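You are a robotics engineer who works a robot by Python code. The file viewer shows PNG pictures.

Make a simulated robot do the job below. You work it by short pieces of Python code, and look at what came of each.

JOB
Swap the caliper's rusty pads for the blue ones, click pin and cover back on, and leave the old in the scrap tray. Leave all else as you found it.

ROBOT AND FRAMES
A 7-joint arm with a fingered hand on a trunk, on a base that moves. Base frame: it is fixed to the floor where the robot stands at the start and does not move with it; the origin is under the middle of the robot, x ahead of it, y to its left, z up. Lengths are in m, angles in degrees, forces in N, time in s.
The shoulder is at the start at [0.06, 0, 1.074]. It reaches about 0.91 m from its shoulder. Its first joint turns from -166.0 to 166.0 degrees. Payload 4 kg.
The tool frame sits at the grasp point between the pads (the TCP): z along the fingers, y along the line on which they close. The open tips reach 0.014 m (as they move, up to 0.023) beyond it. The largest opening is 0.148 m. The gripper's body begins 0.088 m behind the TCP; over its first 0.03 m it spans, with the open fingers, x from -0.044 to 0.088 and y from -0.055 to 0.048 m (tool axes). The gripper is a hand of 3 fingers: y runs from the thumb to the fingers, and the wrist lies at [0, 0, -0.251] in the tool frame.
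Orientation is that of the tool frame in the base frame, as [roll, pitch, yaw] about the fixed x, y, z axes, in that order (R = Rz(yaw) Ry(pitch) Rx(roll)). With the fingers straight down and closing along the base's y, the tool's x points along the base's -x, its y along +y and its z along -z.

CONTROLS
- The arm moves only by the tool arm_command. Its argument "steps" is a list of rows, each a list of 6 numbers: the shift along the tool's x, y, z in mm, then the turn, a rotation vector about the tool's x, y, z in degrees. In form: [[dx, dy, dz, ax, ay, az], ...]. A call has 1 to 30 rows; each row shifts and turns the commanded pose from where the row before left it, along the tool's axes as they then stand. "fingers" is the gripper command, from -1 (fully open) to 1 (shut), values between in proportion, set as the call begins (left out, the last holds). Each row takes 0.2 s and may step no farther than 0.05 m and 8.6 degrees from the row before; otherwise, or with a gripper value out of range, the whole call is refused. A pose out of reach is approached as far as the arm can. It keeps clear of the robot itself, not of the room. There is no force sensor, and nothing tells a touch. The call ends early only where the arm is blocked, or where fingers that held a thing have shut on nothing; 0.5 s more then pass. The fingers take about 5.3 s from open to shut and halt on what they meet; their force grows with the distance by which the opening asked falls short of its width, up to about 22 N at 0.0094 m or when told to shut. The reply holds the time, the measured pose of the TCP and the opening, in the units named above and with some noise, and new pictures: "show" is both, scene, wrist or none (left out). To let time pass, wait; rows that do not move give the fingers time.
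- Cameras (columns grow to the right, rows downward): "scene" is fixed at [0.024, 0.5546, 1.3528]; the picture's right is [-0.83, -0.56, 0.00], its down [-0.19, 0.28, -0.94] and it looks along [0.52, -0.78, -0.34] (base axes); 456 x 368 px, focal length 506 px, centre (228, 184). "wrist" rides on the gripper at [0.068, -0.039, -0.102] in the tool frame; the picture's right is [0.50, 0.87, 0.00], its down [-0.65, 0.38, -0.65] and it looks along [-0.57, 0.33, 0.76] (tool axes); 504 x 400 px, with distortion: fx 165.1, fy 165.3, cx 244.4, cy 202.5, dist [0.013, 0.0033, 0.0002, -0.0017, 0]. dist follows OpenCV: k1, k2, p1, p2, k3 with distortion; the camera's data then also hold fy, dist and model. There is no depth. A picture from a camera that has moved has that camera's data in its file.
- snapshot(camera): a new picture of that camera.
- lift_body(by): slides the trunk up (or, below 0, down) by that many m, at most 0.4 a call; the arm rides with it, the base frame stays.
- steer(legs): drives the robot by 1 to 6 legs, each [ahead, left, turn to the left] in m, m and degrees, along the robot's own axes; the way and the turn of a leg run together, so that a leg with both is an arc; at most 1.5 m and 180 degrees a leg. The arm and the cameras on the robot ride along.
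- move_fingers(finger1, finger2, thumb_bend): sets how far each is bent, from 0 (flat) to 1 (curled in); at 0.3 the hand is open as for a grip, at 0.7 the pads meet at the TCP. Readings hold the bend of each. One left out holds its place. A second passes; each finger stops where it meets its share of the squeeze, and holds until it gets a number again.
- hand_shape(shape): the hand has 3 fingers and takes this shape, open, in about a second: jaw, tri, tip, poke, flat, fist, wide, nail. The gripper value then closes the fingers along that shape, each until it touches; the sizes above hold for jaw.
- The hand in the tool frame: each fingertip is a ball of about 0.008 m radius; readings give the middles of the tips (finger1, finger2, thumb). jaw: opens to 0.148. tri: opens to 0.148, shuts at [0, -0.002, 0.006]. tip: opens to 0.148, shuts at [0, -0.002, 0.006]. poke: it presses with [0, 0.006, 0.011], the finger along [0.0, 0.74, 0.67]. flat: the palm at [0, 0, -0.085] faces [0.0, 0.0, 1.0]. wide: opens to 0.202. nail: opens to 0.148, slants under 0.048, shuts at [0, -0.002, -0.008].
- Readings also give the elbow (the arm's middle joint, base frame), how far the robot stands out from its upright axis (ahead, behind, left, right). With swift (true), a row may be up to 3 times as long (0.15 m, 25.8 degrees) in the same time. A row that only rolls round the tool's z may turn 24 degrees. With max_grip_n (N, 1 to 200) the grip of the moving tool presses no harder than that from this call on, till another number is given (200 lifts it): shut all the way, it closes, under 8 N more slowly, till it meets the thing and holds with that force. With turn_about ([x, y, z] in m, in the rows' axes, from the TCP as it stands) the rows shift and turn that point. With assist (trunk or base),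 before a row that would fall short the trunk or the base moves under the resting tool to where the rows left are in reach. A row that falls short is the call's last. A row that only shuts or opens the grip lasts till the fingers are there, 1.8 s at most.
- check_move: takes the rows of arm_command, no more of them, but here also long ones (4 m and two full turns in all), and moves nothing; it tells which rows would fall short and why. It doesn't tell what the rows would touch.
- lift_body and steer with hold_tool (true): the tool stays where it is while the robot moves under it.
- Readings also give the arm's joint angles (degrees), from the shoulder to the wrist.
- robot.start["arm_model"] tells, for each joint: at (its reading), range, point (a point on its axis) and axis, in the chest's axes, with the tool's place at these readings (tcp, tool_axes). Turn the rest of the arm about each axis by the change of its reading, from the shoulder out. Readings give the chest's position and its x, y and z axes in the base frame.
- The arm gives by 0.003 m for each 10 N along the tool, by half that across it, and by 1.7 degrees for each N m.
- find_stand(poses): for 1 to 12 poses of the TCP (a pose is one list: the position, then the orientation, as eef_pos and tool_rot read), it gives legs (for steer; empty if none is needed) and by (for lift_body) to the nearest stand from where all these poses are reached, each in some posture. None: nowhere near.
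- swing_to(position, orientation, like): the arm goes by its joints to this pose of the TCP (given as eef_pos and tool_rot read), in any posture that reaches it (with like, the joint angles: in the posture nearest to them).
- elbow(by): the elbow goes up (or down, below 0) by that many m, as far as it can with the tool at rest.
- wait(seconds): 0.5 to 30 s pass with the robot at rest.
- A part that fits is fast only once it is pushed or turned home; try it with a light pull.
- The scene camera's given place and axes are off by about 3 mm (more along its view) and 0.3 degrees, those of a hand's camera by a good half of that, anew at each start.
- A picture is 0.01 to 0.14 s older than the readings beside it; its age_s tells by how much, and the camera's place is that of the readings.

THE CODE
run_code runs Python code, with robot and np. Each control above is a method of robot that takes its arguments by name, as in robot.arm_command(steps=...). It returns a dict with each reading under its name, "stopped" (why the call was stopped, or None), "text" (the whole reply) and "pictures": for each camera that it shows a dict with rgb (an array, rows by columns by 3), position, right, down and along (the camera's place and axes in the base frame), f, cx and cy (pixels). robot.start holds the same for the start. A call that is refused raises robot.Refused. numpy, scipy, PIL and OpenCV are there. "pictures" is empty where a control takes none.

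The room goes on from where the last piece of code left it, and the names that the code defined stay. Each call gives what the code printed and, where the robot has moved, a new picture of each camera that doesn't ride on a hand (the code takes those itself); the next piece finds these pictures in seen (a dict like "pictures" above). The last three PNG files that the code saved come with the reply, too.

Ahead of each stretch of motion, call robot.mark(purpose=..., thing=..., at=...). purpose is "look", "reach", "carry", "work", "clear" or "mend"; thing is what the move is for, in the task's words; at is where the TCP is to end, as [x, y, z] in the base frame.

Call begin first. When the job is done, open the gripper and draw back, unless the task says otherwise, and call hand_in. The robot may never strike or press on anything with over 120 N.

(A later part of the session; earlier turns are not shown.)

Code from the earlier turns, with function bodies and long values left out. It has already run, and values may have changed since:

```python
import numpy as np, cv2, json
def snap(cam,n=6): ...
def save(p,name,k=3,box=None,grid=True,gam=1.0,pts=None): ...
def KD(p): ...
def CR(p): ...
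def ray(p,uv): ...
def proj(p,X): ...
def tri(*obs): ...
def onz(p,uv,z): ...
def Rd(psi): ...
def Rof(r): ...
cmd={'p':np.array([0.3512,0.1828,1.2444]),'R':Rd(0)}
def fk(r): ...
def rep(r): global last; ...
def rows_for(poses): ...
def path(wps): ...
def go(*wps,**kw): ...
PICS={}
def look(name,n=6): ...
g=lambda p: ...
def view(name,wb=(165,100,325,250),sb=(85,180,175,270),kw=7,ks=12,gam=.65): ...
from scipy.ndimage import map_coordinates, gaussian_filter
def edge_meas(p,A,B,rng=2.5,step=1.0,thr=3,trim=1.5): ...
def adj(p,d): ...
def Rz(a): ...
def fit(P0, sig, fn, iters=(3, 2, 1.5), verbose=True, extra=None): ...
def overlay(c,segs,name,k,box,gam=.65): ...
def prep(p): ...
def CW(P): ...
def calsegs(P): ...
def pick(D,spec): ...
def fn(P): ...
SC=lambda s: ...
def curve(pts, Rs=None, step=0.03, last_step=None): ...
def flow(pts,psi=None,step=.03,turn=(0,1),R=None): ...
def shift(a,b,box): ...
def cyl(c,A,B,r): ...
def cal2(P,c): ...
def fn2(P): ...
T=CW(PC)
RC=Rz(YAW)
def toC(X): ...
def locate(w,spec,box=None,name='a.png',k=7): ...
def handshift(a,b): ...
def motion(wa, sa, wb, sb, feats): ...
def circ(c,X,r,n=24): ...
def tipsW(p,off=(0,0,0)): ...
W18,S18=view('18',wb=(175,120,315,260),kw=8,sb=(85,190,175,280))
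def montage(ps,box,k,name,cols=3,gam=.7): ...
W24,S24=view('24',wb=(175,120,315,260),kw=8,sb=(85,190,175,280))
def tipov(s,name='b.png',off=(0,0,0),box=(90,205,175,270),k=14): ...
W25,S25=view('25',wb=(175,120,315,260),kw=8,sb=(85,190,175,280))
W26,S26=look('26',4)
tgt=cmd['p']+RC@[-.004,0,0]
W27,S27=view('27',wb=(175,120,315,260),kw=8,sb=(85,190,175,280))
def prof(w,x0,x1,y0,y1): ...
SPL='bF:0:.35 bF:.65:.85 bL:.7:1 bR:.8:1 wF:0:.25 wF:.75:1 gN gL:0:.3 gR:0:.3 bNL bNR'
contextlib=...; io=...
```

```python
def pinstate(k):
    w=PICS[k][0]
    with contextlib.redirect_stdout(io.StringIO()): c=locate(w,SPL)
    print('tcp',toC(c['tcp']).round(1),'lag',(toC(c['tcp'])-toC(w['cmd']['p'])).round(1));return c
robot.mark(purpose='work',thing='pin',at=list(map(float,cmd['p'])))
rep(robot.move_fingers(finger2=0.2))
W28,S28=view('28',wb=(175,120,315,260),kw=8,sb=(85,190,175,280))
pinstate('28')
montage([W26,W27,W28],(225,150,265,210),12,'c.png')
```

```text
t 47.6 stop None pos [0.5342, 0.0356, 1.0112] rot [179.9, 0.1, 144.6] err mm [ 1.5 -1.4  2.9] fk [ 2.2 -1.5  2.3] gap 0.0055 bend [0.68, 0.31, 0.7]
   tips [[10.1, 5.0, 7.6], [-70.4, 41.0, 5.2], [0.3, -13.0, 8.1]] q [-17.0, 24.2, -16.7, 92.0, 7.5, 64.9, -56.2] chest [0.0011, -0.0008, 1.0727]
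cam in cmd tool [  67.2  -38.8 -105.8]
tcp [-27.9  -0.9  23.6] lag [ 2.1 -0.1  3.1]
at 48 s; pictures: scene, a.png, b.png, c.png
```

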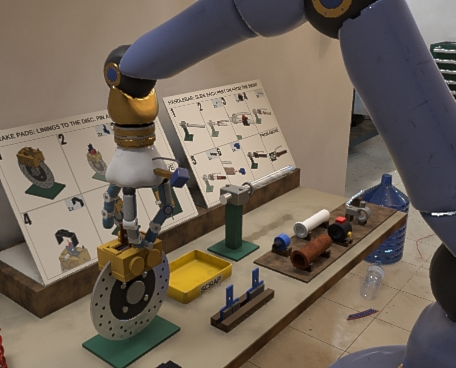

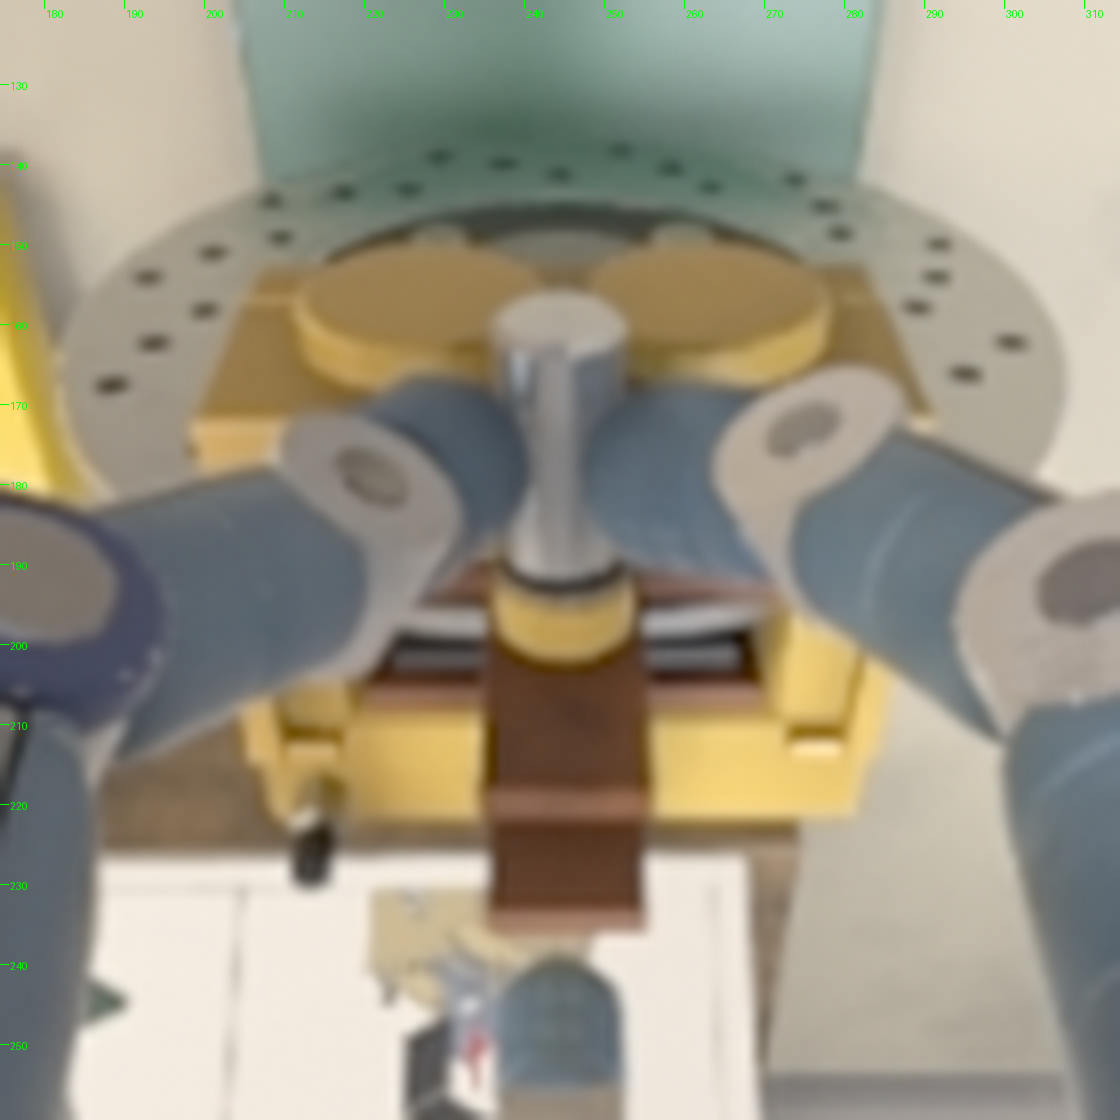

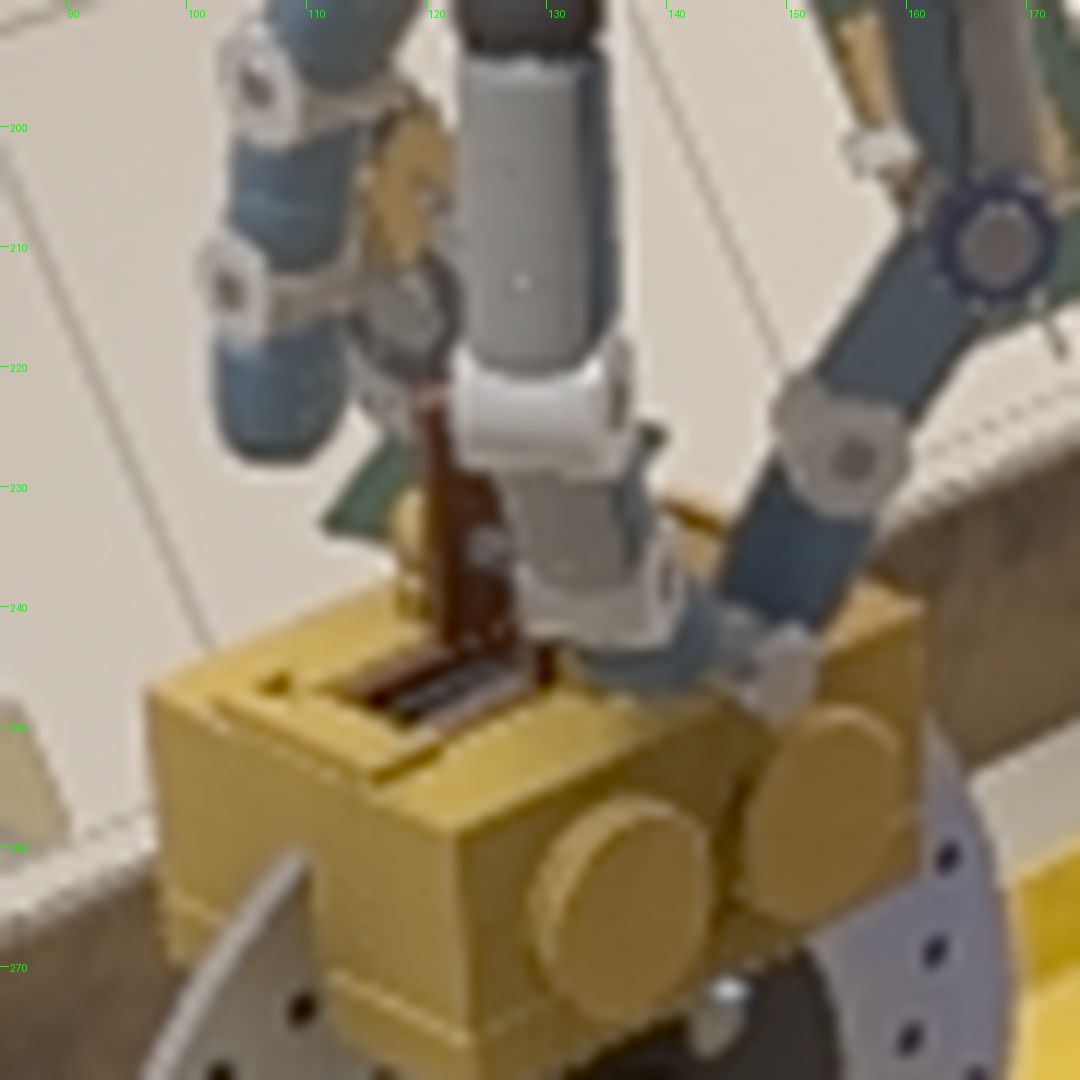

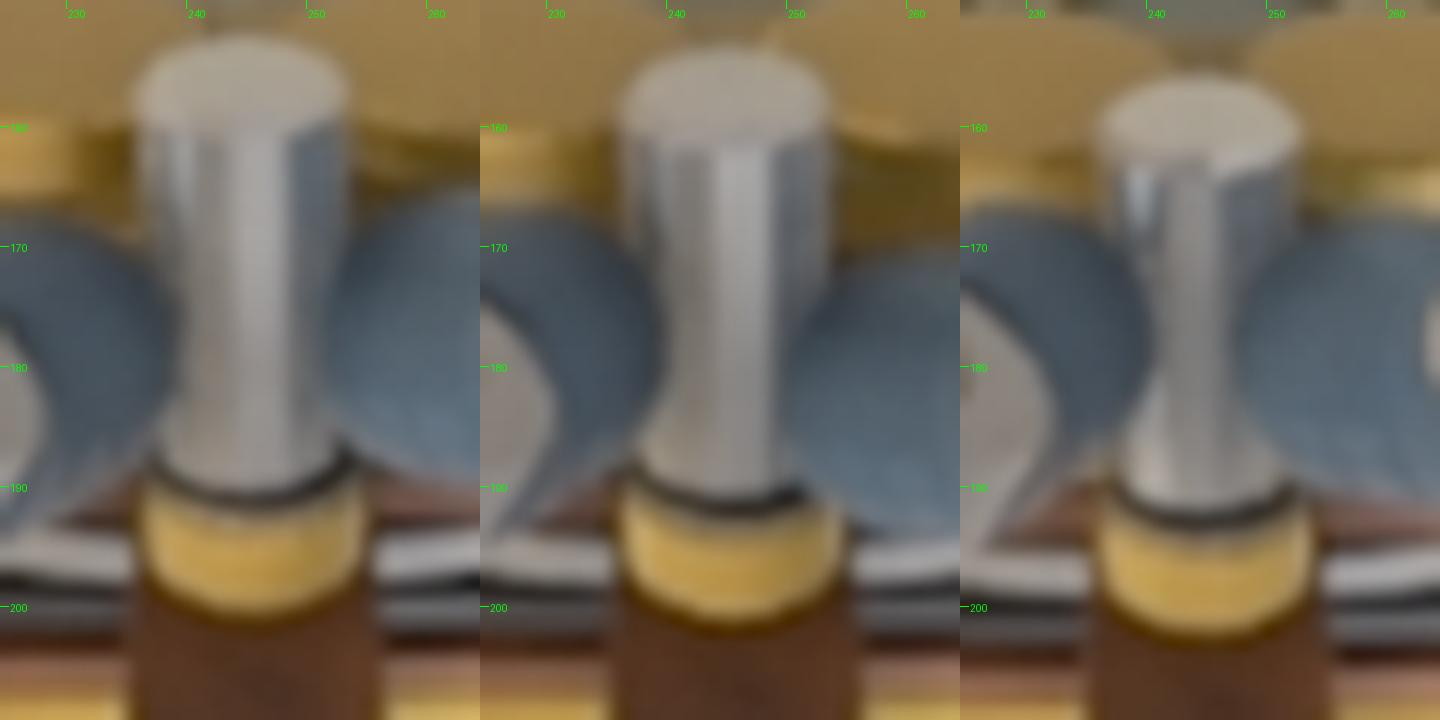

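```python
p1=cmd['p']+RC@[-.001,0,.003];tgt=p1+RC@[-.004,0,0]
robot.mark(purpose='work',thing='pin',at=list(map(float,tgt)))
go((p1,None,.004),(tgt,None,.0014))
W29,S29=view('29',wb=(175,120,315,260),kw=8,sb=(85,190,175,280))
pinstate('29')
montage([W27,W28,W29],(225,150,265,210),12,'c.png')
```

```text
t 48.9 stop None pos [0.5292, 0.0367, 1.0131] rot [179.9, 0.0, 144.6] err mm [ 1.5 -0.7  1.8] fk [ 2.2 -1.5  0.1] gap 0.0054 bend [0.69, 0.21, 0.66]
   tips [[8.3, 4.5, 6.4], [-79.9, 45.9, 2.1], [-0.4, -12.8, 4.8]] q [-17.2, 23.2, -16.7, 93.3, 7.3, 64.5, -55.9] chest [0.0016, -0.0006, 1.0726]
   extra {"joints allow a turn about the tool's z of": [270.0, -130.0]}
cam in cmd tool [  67.4  -39.  -103.4]
tcp [-33.   -0.8  23.8] lag [ 2.  -0.   0.3]
at 49 s; pictures: scene, a.png, b.png, c.png
```

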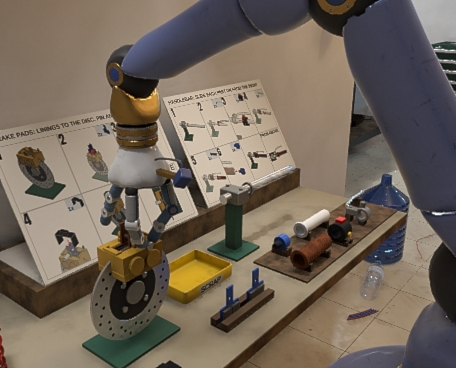

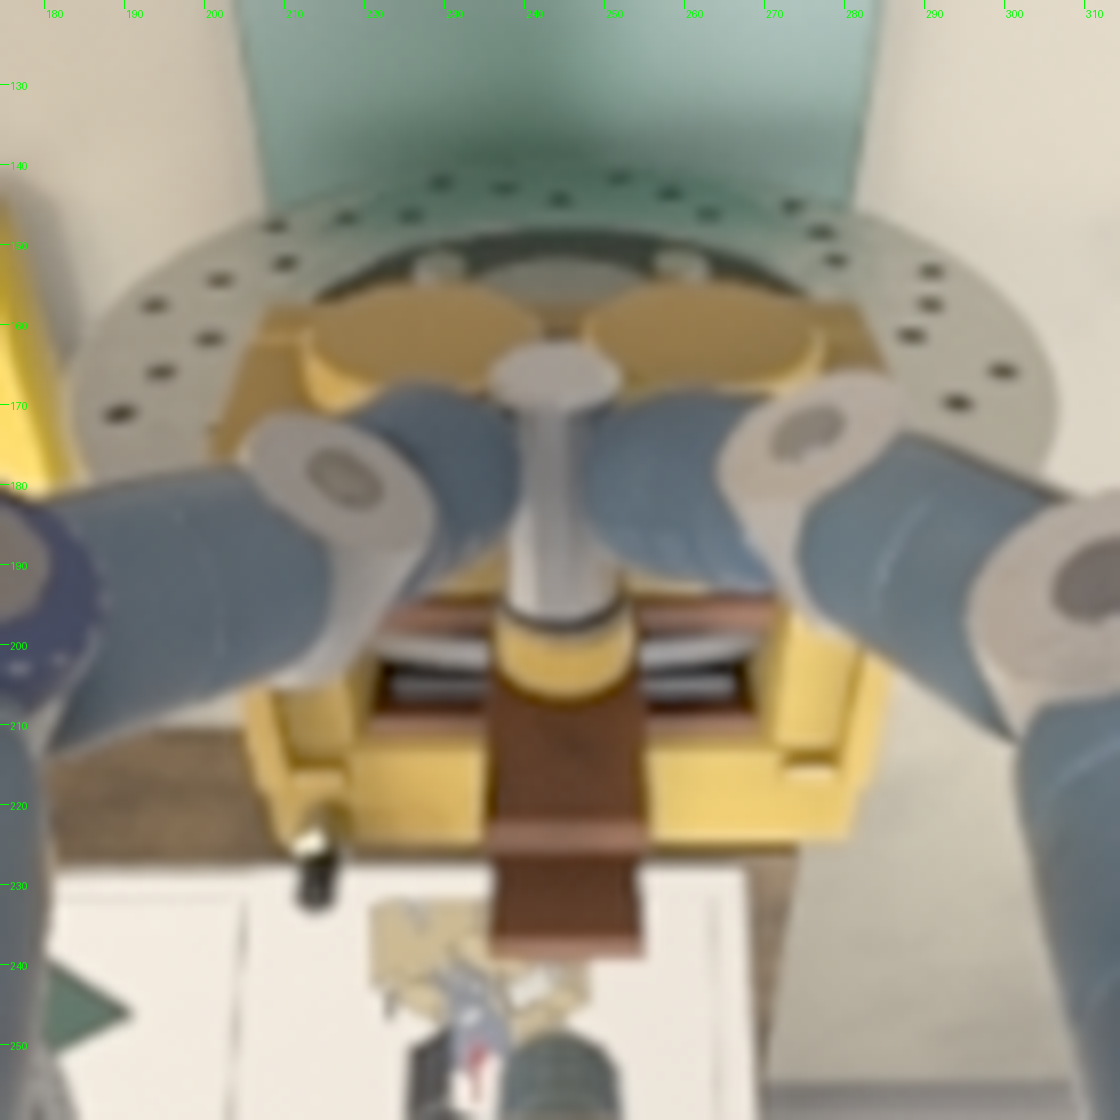

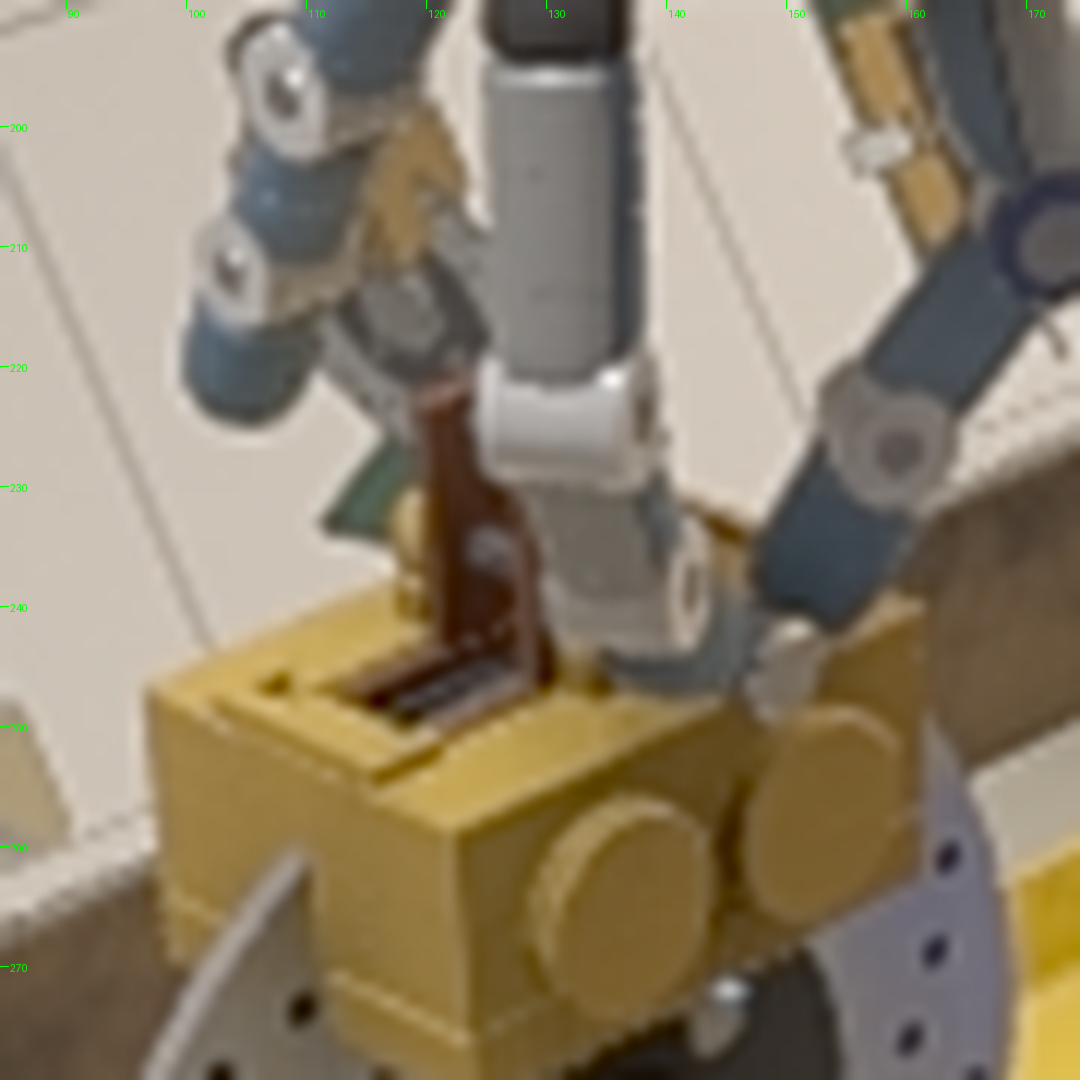

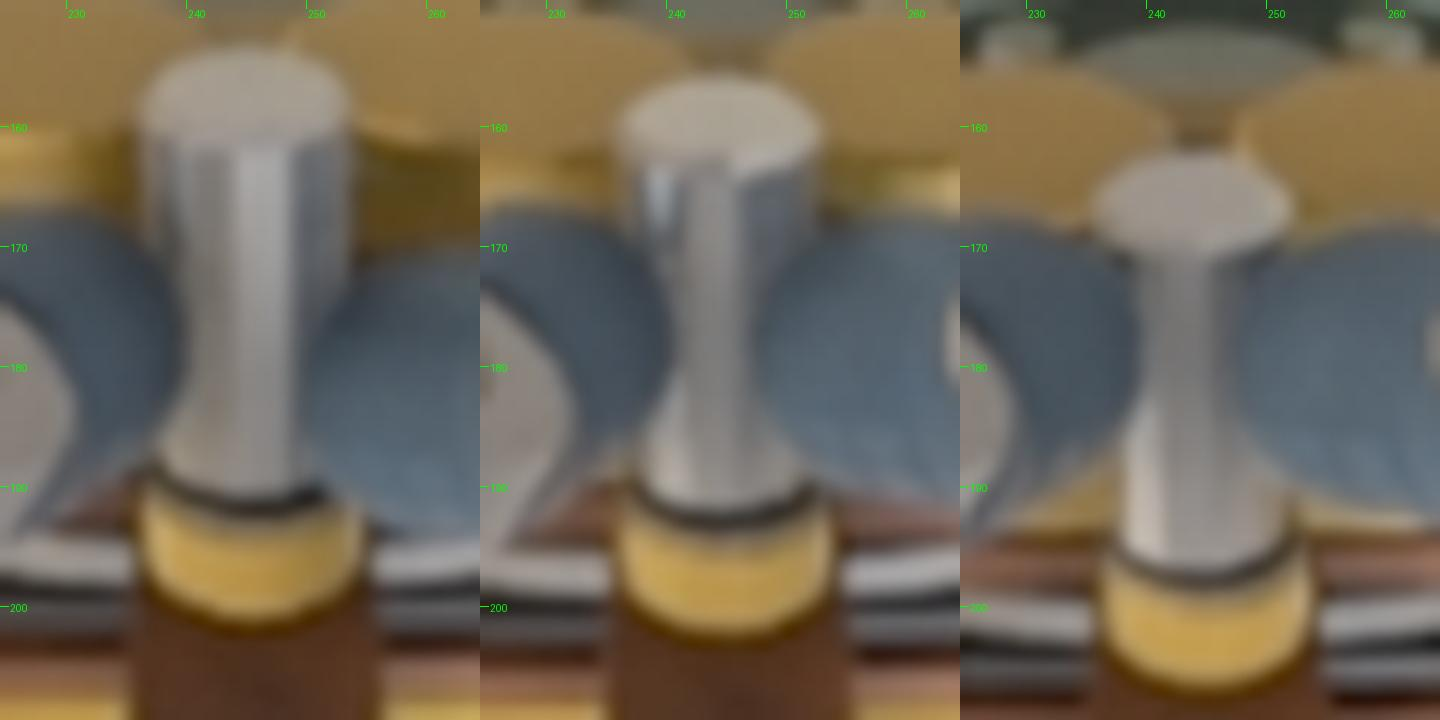

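```python
tgt=T(-31,-0.8,18.0)
robot.mark(purpose='mend',thing='pin',at=list(map(float,tgt)))
rep(robot.move_fingers(finger1=0.64,thumb_bend=0.64))
go((tgt,None,.003))
W30,S30=look('30',4);pinstate('30')
rep(robot.move_fingers(finger1=0.75,thumb_bend=0.672))
W31,S31=view('31',wb=(175,120,315,260),kw=8,sb=(85,190,175,280));pinstate('31')
motion(W30,S30,W31,S31,[((200,215,235,237),T(25,-30,5))])
montage([W24,W30,W31],(225,150,265,210),12,'c.png')
```

```text
t 50.0 stop None pos [0.5282, 0.0366, 1.0115] rot [-179.9, 0.0, 144.7] err mm [ 0.5 -0.8  0.2] fk [ 1.5 -2.5 -0.5] gap 0.0181 bend [0.64, 0.2, 0.64]
   tips [[17.2, 9.6, 6.3], [-81.4, 46.9, 0.6], [0.2, -19.0, 6.2]] q [-17.2, 23.2, -16.7, 93.4, 7.2, 64.5, -56.0] chest [0.0015, -0.001, 1.0726]
t 50.9 stop None pos [0.5326, 0.0369, 1.0062] rot [-179.9, 0.0, 144.7] err mm [ 0.9 -0.2  0.4] fk [ 2.2 -2.5  0.1] gap 0.0181 bend [0.64, 0.2, 0.64]
   tips [[17.2, 9.6, 6.3], [-81.0, 47.5, 1.1], [0.2, -19.0, 6.2]] q [-16.9, 24.2, -16.6, 92.8, 7.5, 64.1, -56.2] chest [0.0016, -0.001, 1.0726]
   extra {"joints allow a turn about the tool's z of": [270.0, -130.0]}
tcp [-29.5  -1.3  18.8] lag [ 1.5 -0.5  0.8]
t 52.0 stop None pos [0.5297, 0.0361, 1.0065] rot [-179.8, -0.1, 144.7] err mm [-2.  -1.   0.7] fk [ 0.5 -2.1  0.1] gap 0.0086 bend [0.68, 0.2, 0.68]
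   tips [[9.7, 7.6, 5.1], [-81.0, 47.5, 1.1], [-0.5, -12.8, 5.9]] q [-17.0, 24.1, -16.6, 93.0, 7.4, 64.1, -56.2] chest [0.0011, -0.0009, 1.0726]
cam in cmd tool [  68.9  -39.5 -104. ]
tcp [-30.8  -1.   18.8] lag [ 0.2 -0.2  0.8]
scene shift (array([0.2357, 0.419 ]), 0.989) commanded [0. 0.]
(array([-0.3558,  0.5737], dtype=float32), 0.979)
moved [-0.7   0.37 -0.3 ] cmd [0. 0. 0.]
at 52 s; pictures: scene, a.png, b.png, c.png
```

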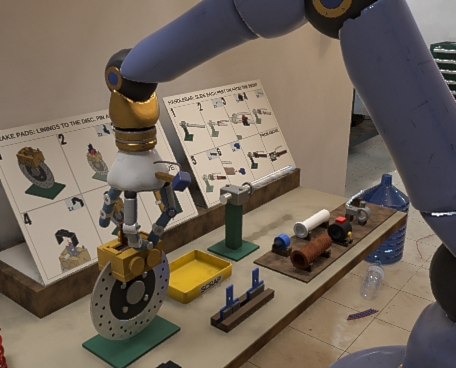

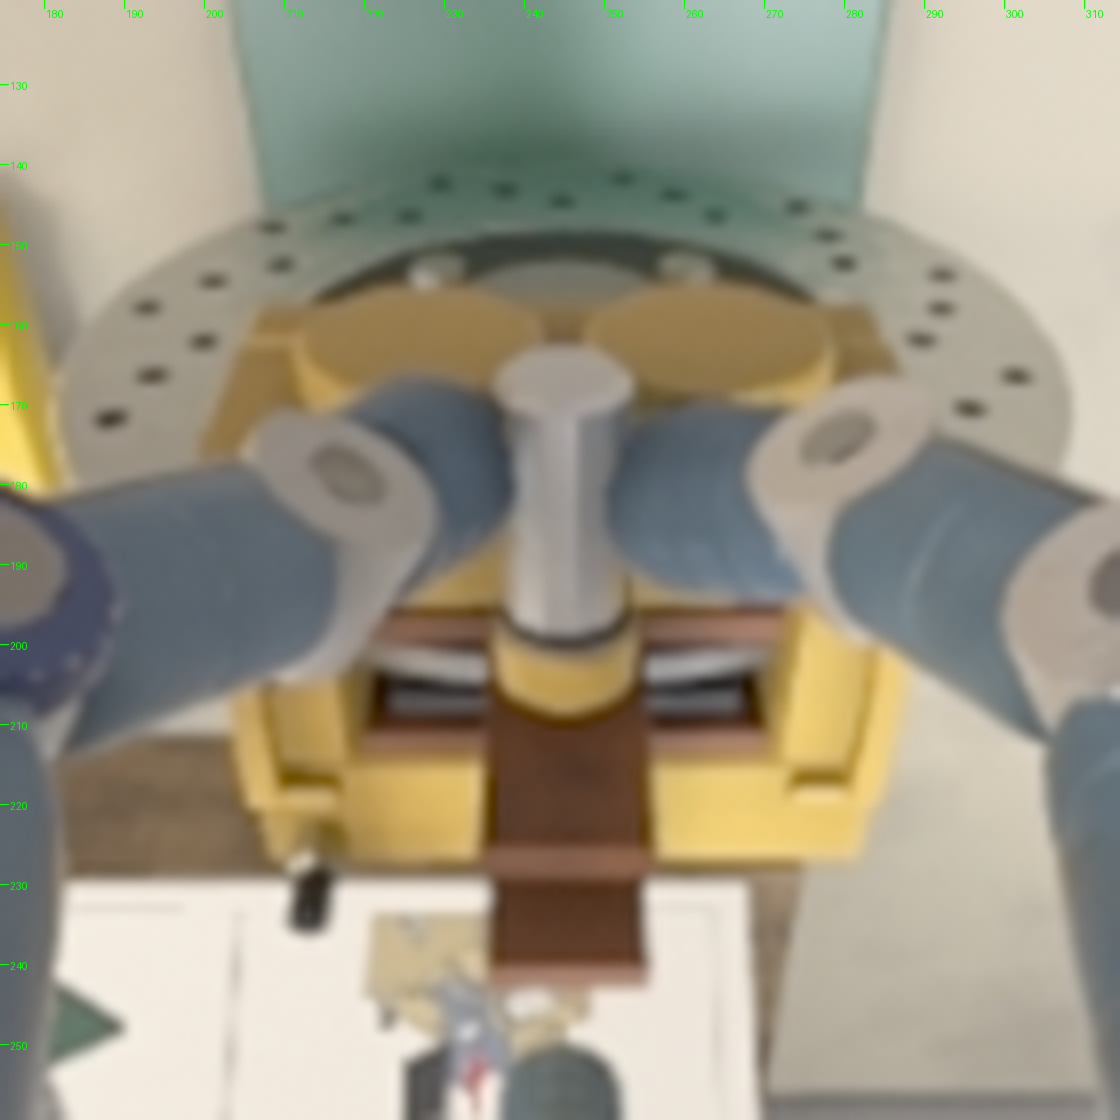

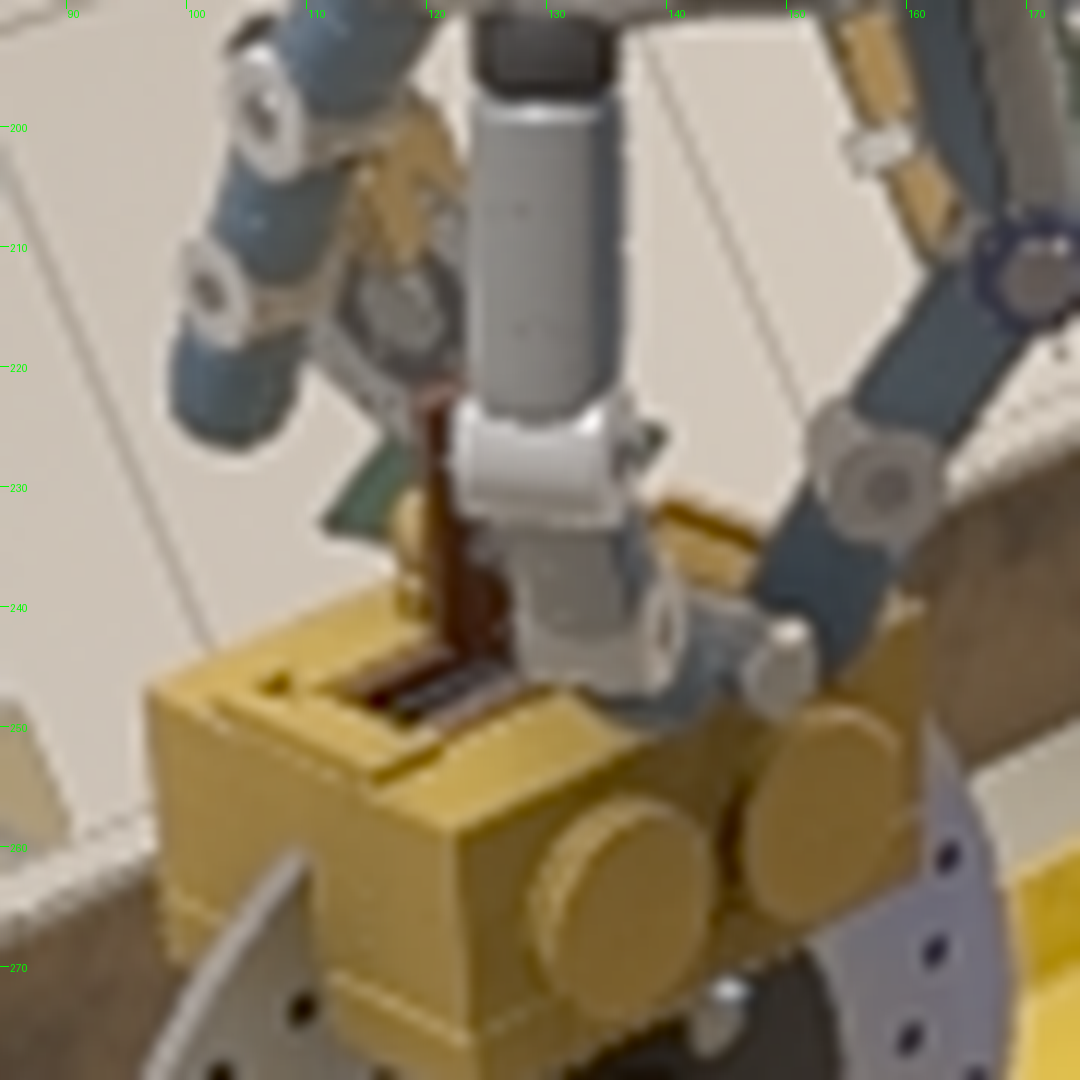

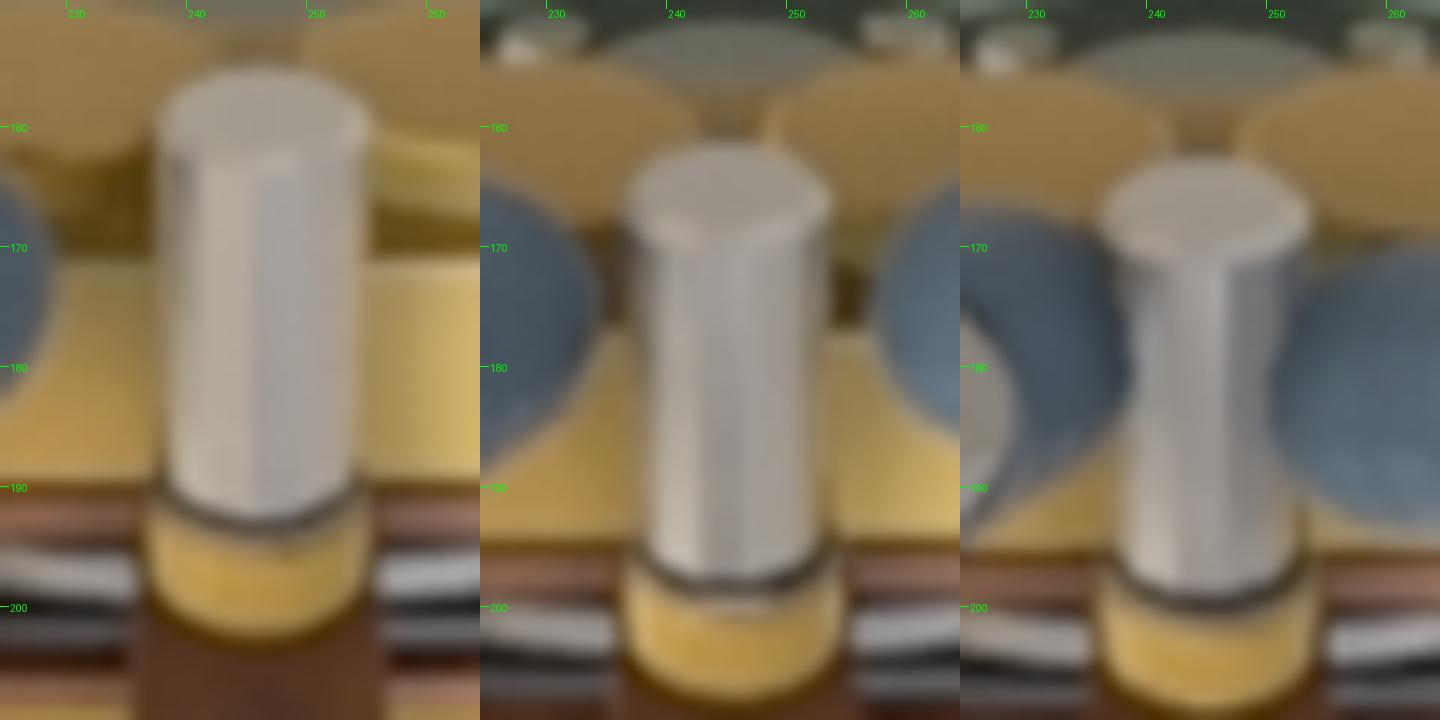

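```python
tgt=cmd['p']+RC@[-.0065,0,0]
robot.mark(purpose='work',thing='pin',at=list(map(float,tgt)))
go((tgt,None,.0022))
W32,S32=view('32',wb=(175,120,315,260),kw=8,sb=(85,190,175,280));pinstate('32')
montage([W30,W31,W32],(225,150,265,220),12,'c.png')
```

```text
t 53.0 stop None pos [0.5268, 0.0367, 1.0078] rot [-179.9, 0.1, 144.7] err mm [ 1.6 -0.9  2. ] fk [ 2.2 -2.5  1. ] gap 0.0082 bend [0.68, 0.2, 0.68]
   tips [[7.8, 11.1, 5.3], [-81.0, 47.5, 1.1], [-0.1, -10.7, 5.2]] q [-17.2, 23.2, -16.6, 94.4, 7.1, 63.3, -56.0] chest [0.0008, -0.0002, 1.0741]
   extra {"joints allow a turn about the tool's z of": [270.0, -130.0]}
cam in cmd tool [  65.4  -40.  -102.9]
tcp [-34.4  -2.3  18.5] lag [ 3.1 -1.5  0.5]
at 53 s; pictures: scene, a.png, b.png, c.png
```

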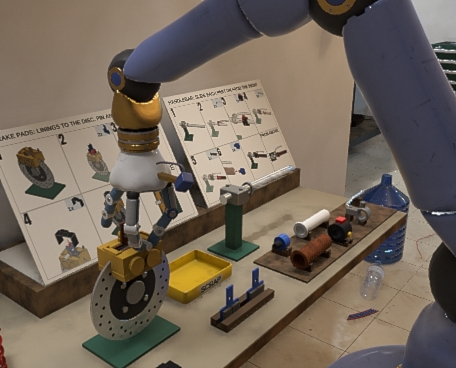

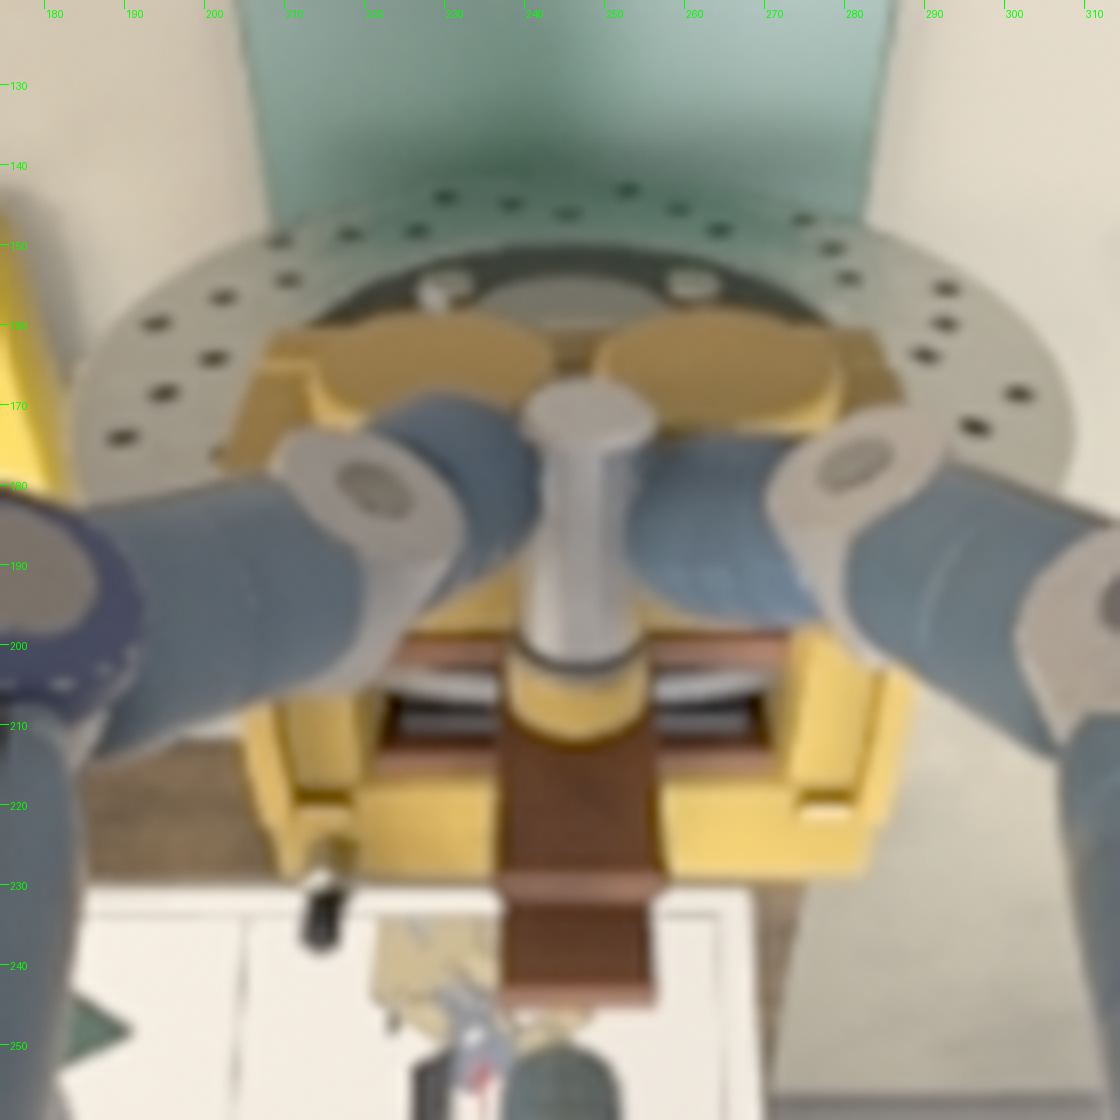

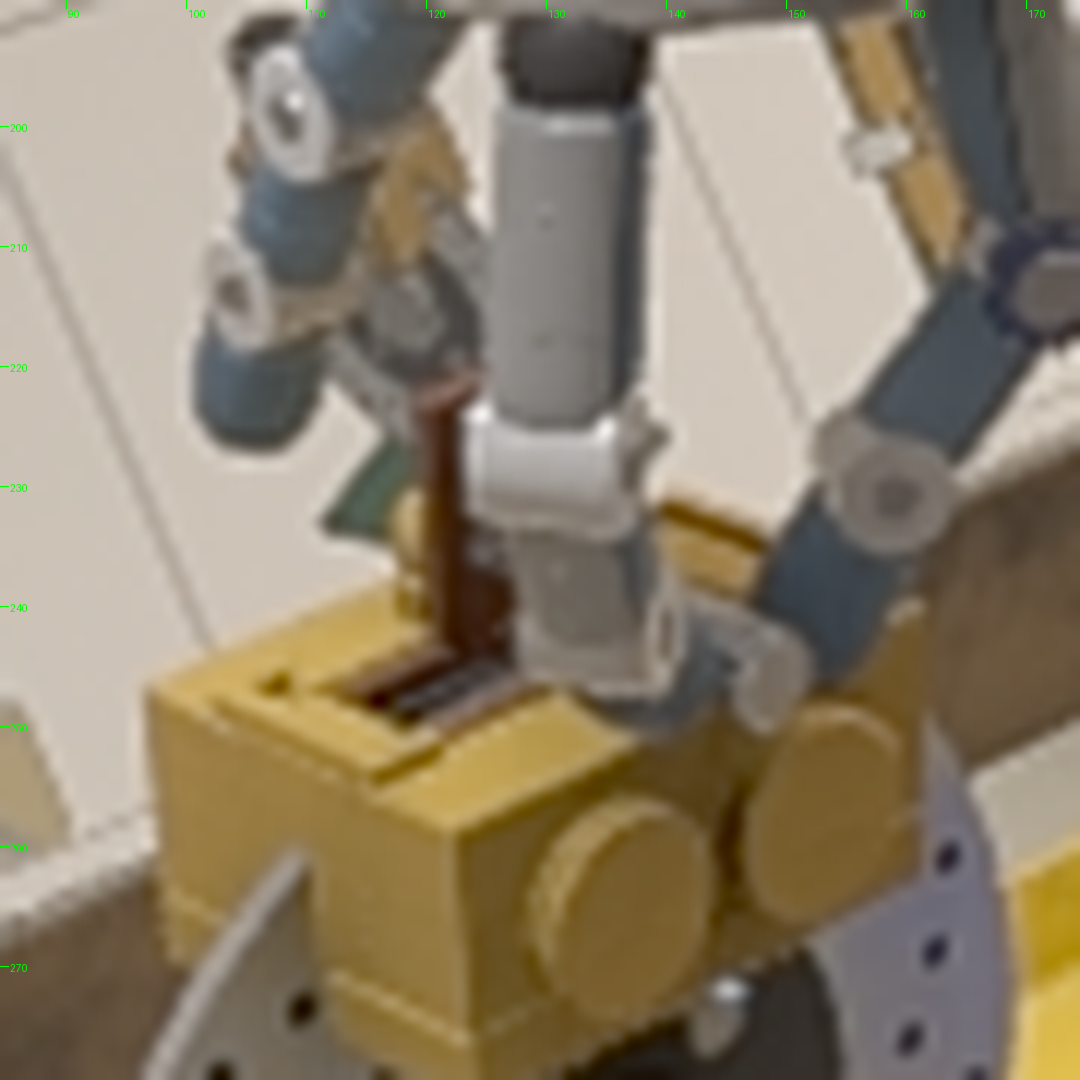

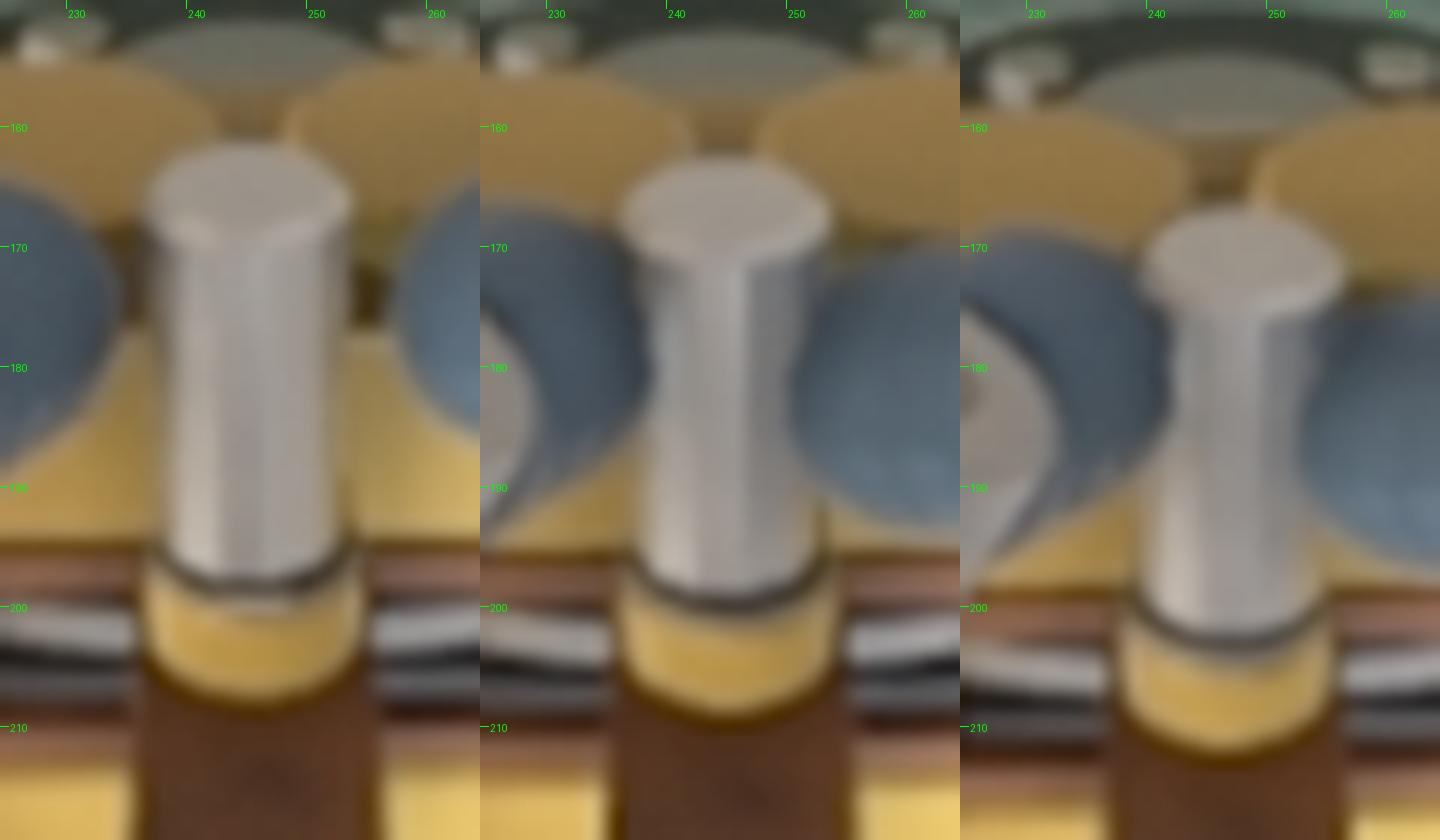

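```python
p1=cmd['p']+RC@[-.001,-.0012,0];tgt=cmd['p']+RC@[-.005,-.0022,0]
robot.mark(purpose='work',thing='pin',at=list(map(float,tgt)))
go((p1,None,.002),(tgt,None,.0015))
W33,S33=view('33',wb=(175,120,315,260),kw=8,sb=(85,190,175,280));pinstate('33')
montage([W31,W32,W33],(230,150,270,220),12,'c.png')
```

```text
t 54.0 stop None pos [0.5235, 0.0357, 1.007] rot [179.9, 0.2, 144.7] err mm [ 3.4 -0.2  1.2] fk [ 3.  -0.7  1.6] gap 0.008 bend [0.69, 0.2, 0.68]
   tips [[6.3, 12.9, 3.7], [-81.0, 47.5, 1.1], [0.2, -9.7, 5.3]] q [-17.3, 22.3, -16.6, 95.6, 7.0, 62.8, -56.0] chest [0.0009, 0.0, 1.0741]
   extra {"joints allow a turn about the tool's z of": [270.0, -130.0]}
cam in cmd tool [  66.3  -39.1 -103.2]
tcp [-38.6  -3.6  18.7] lag [ 3.9 -0.6  0.7]
at 54 s; pictures: scene, a.png, b.png, c.png
```

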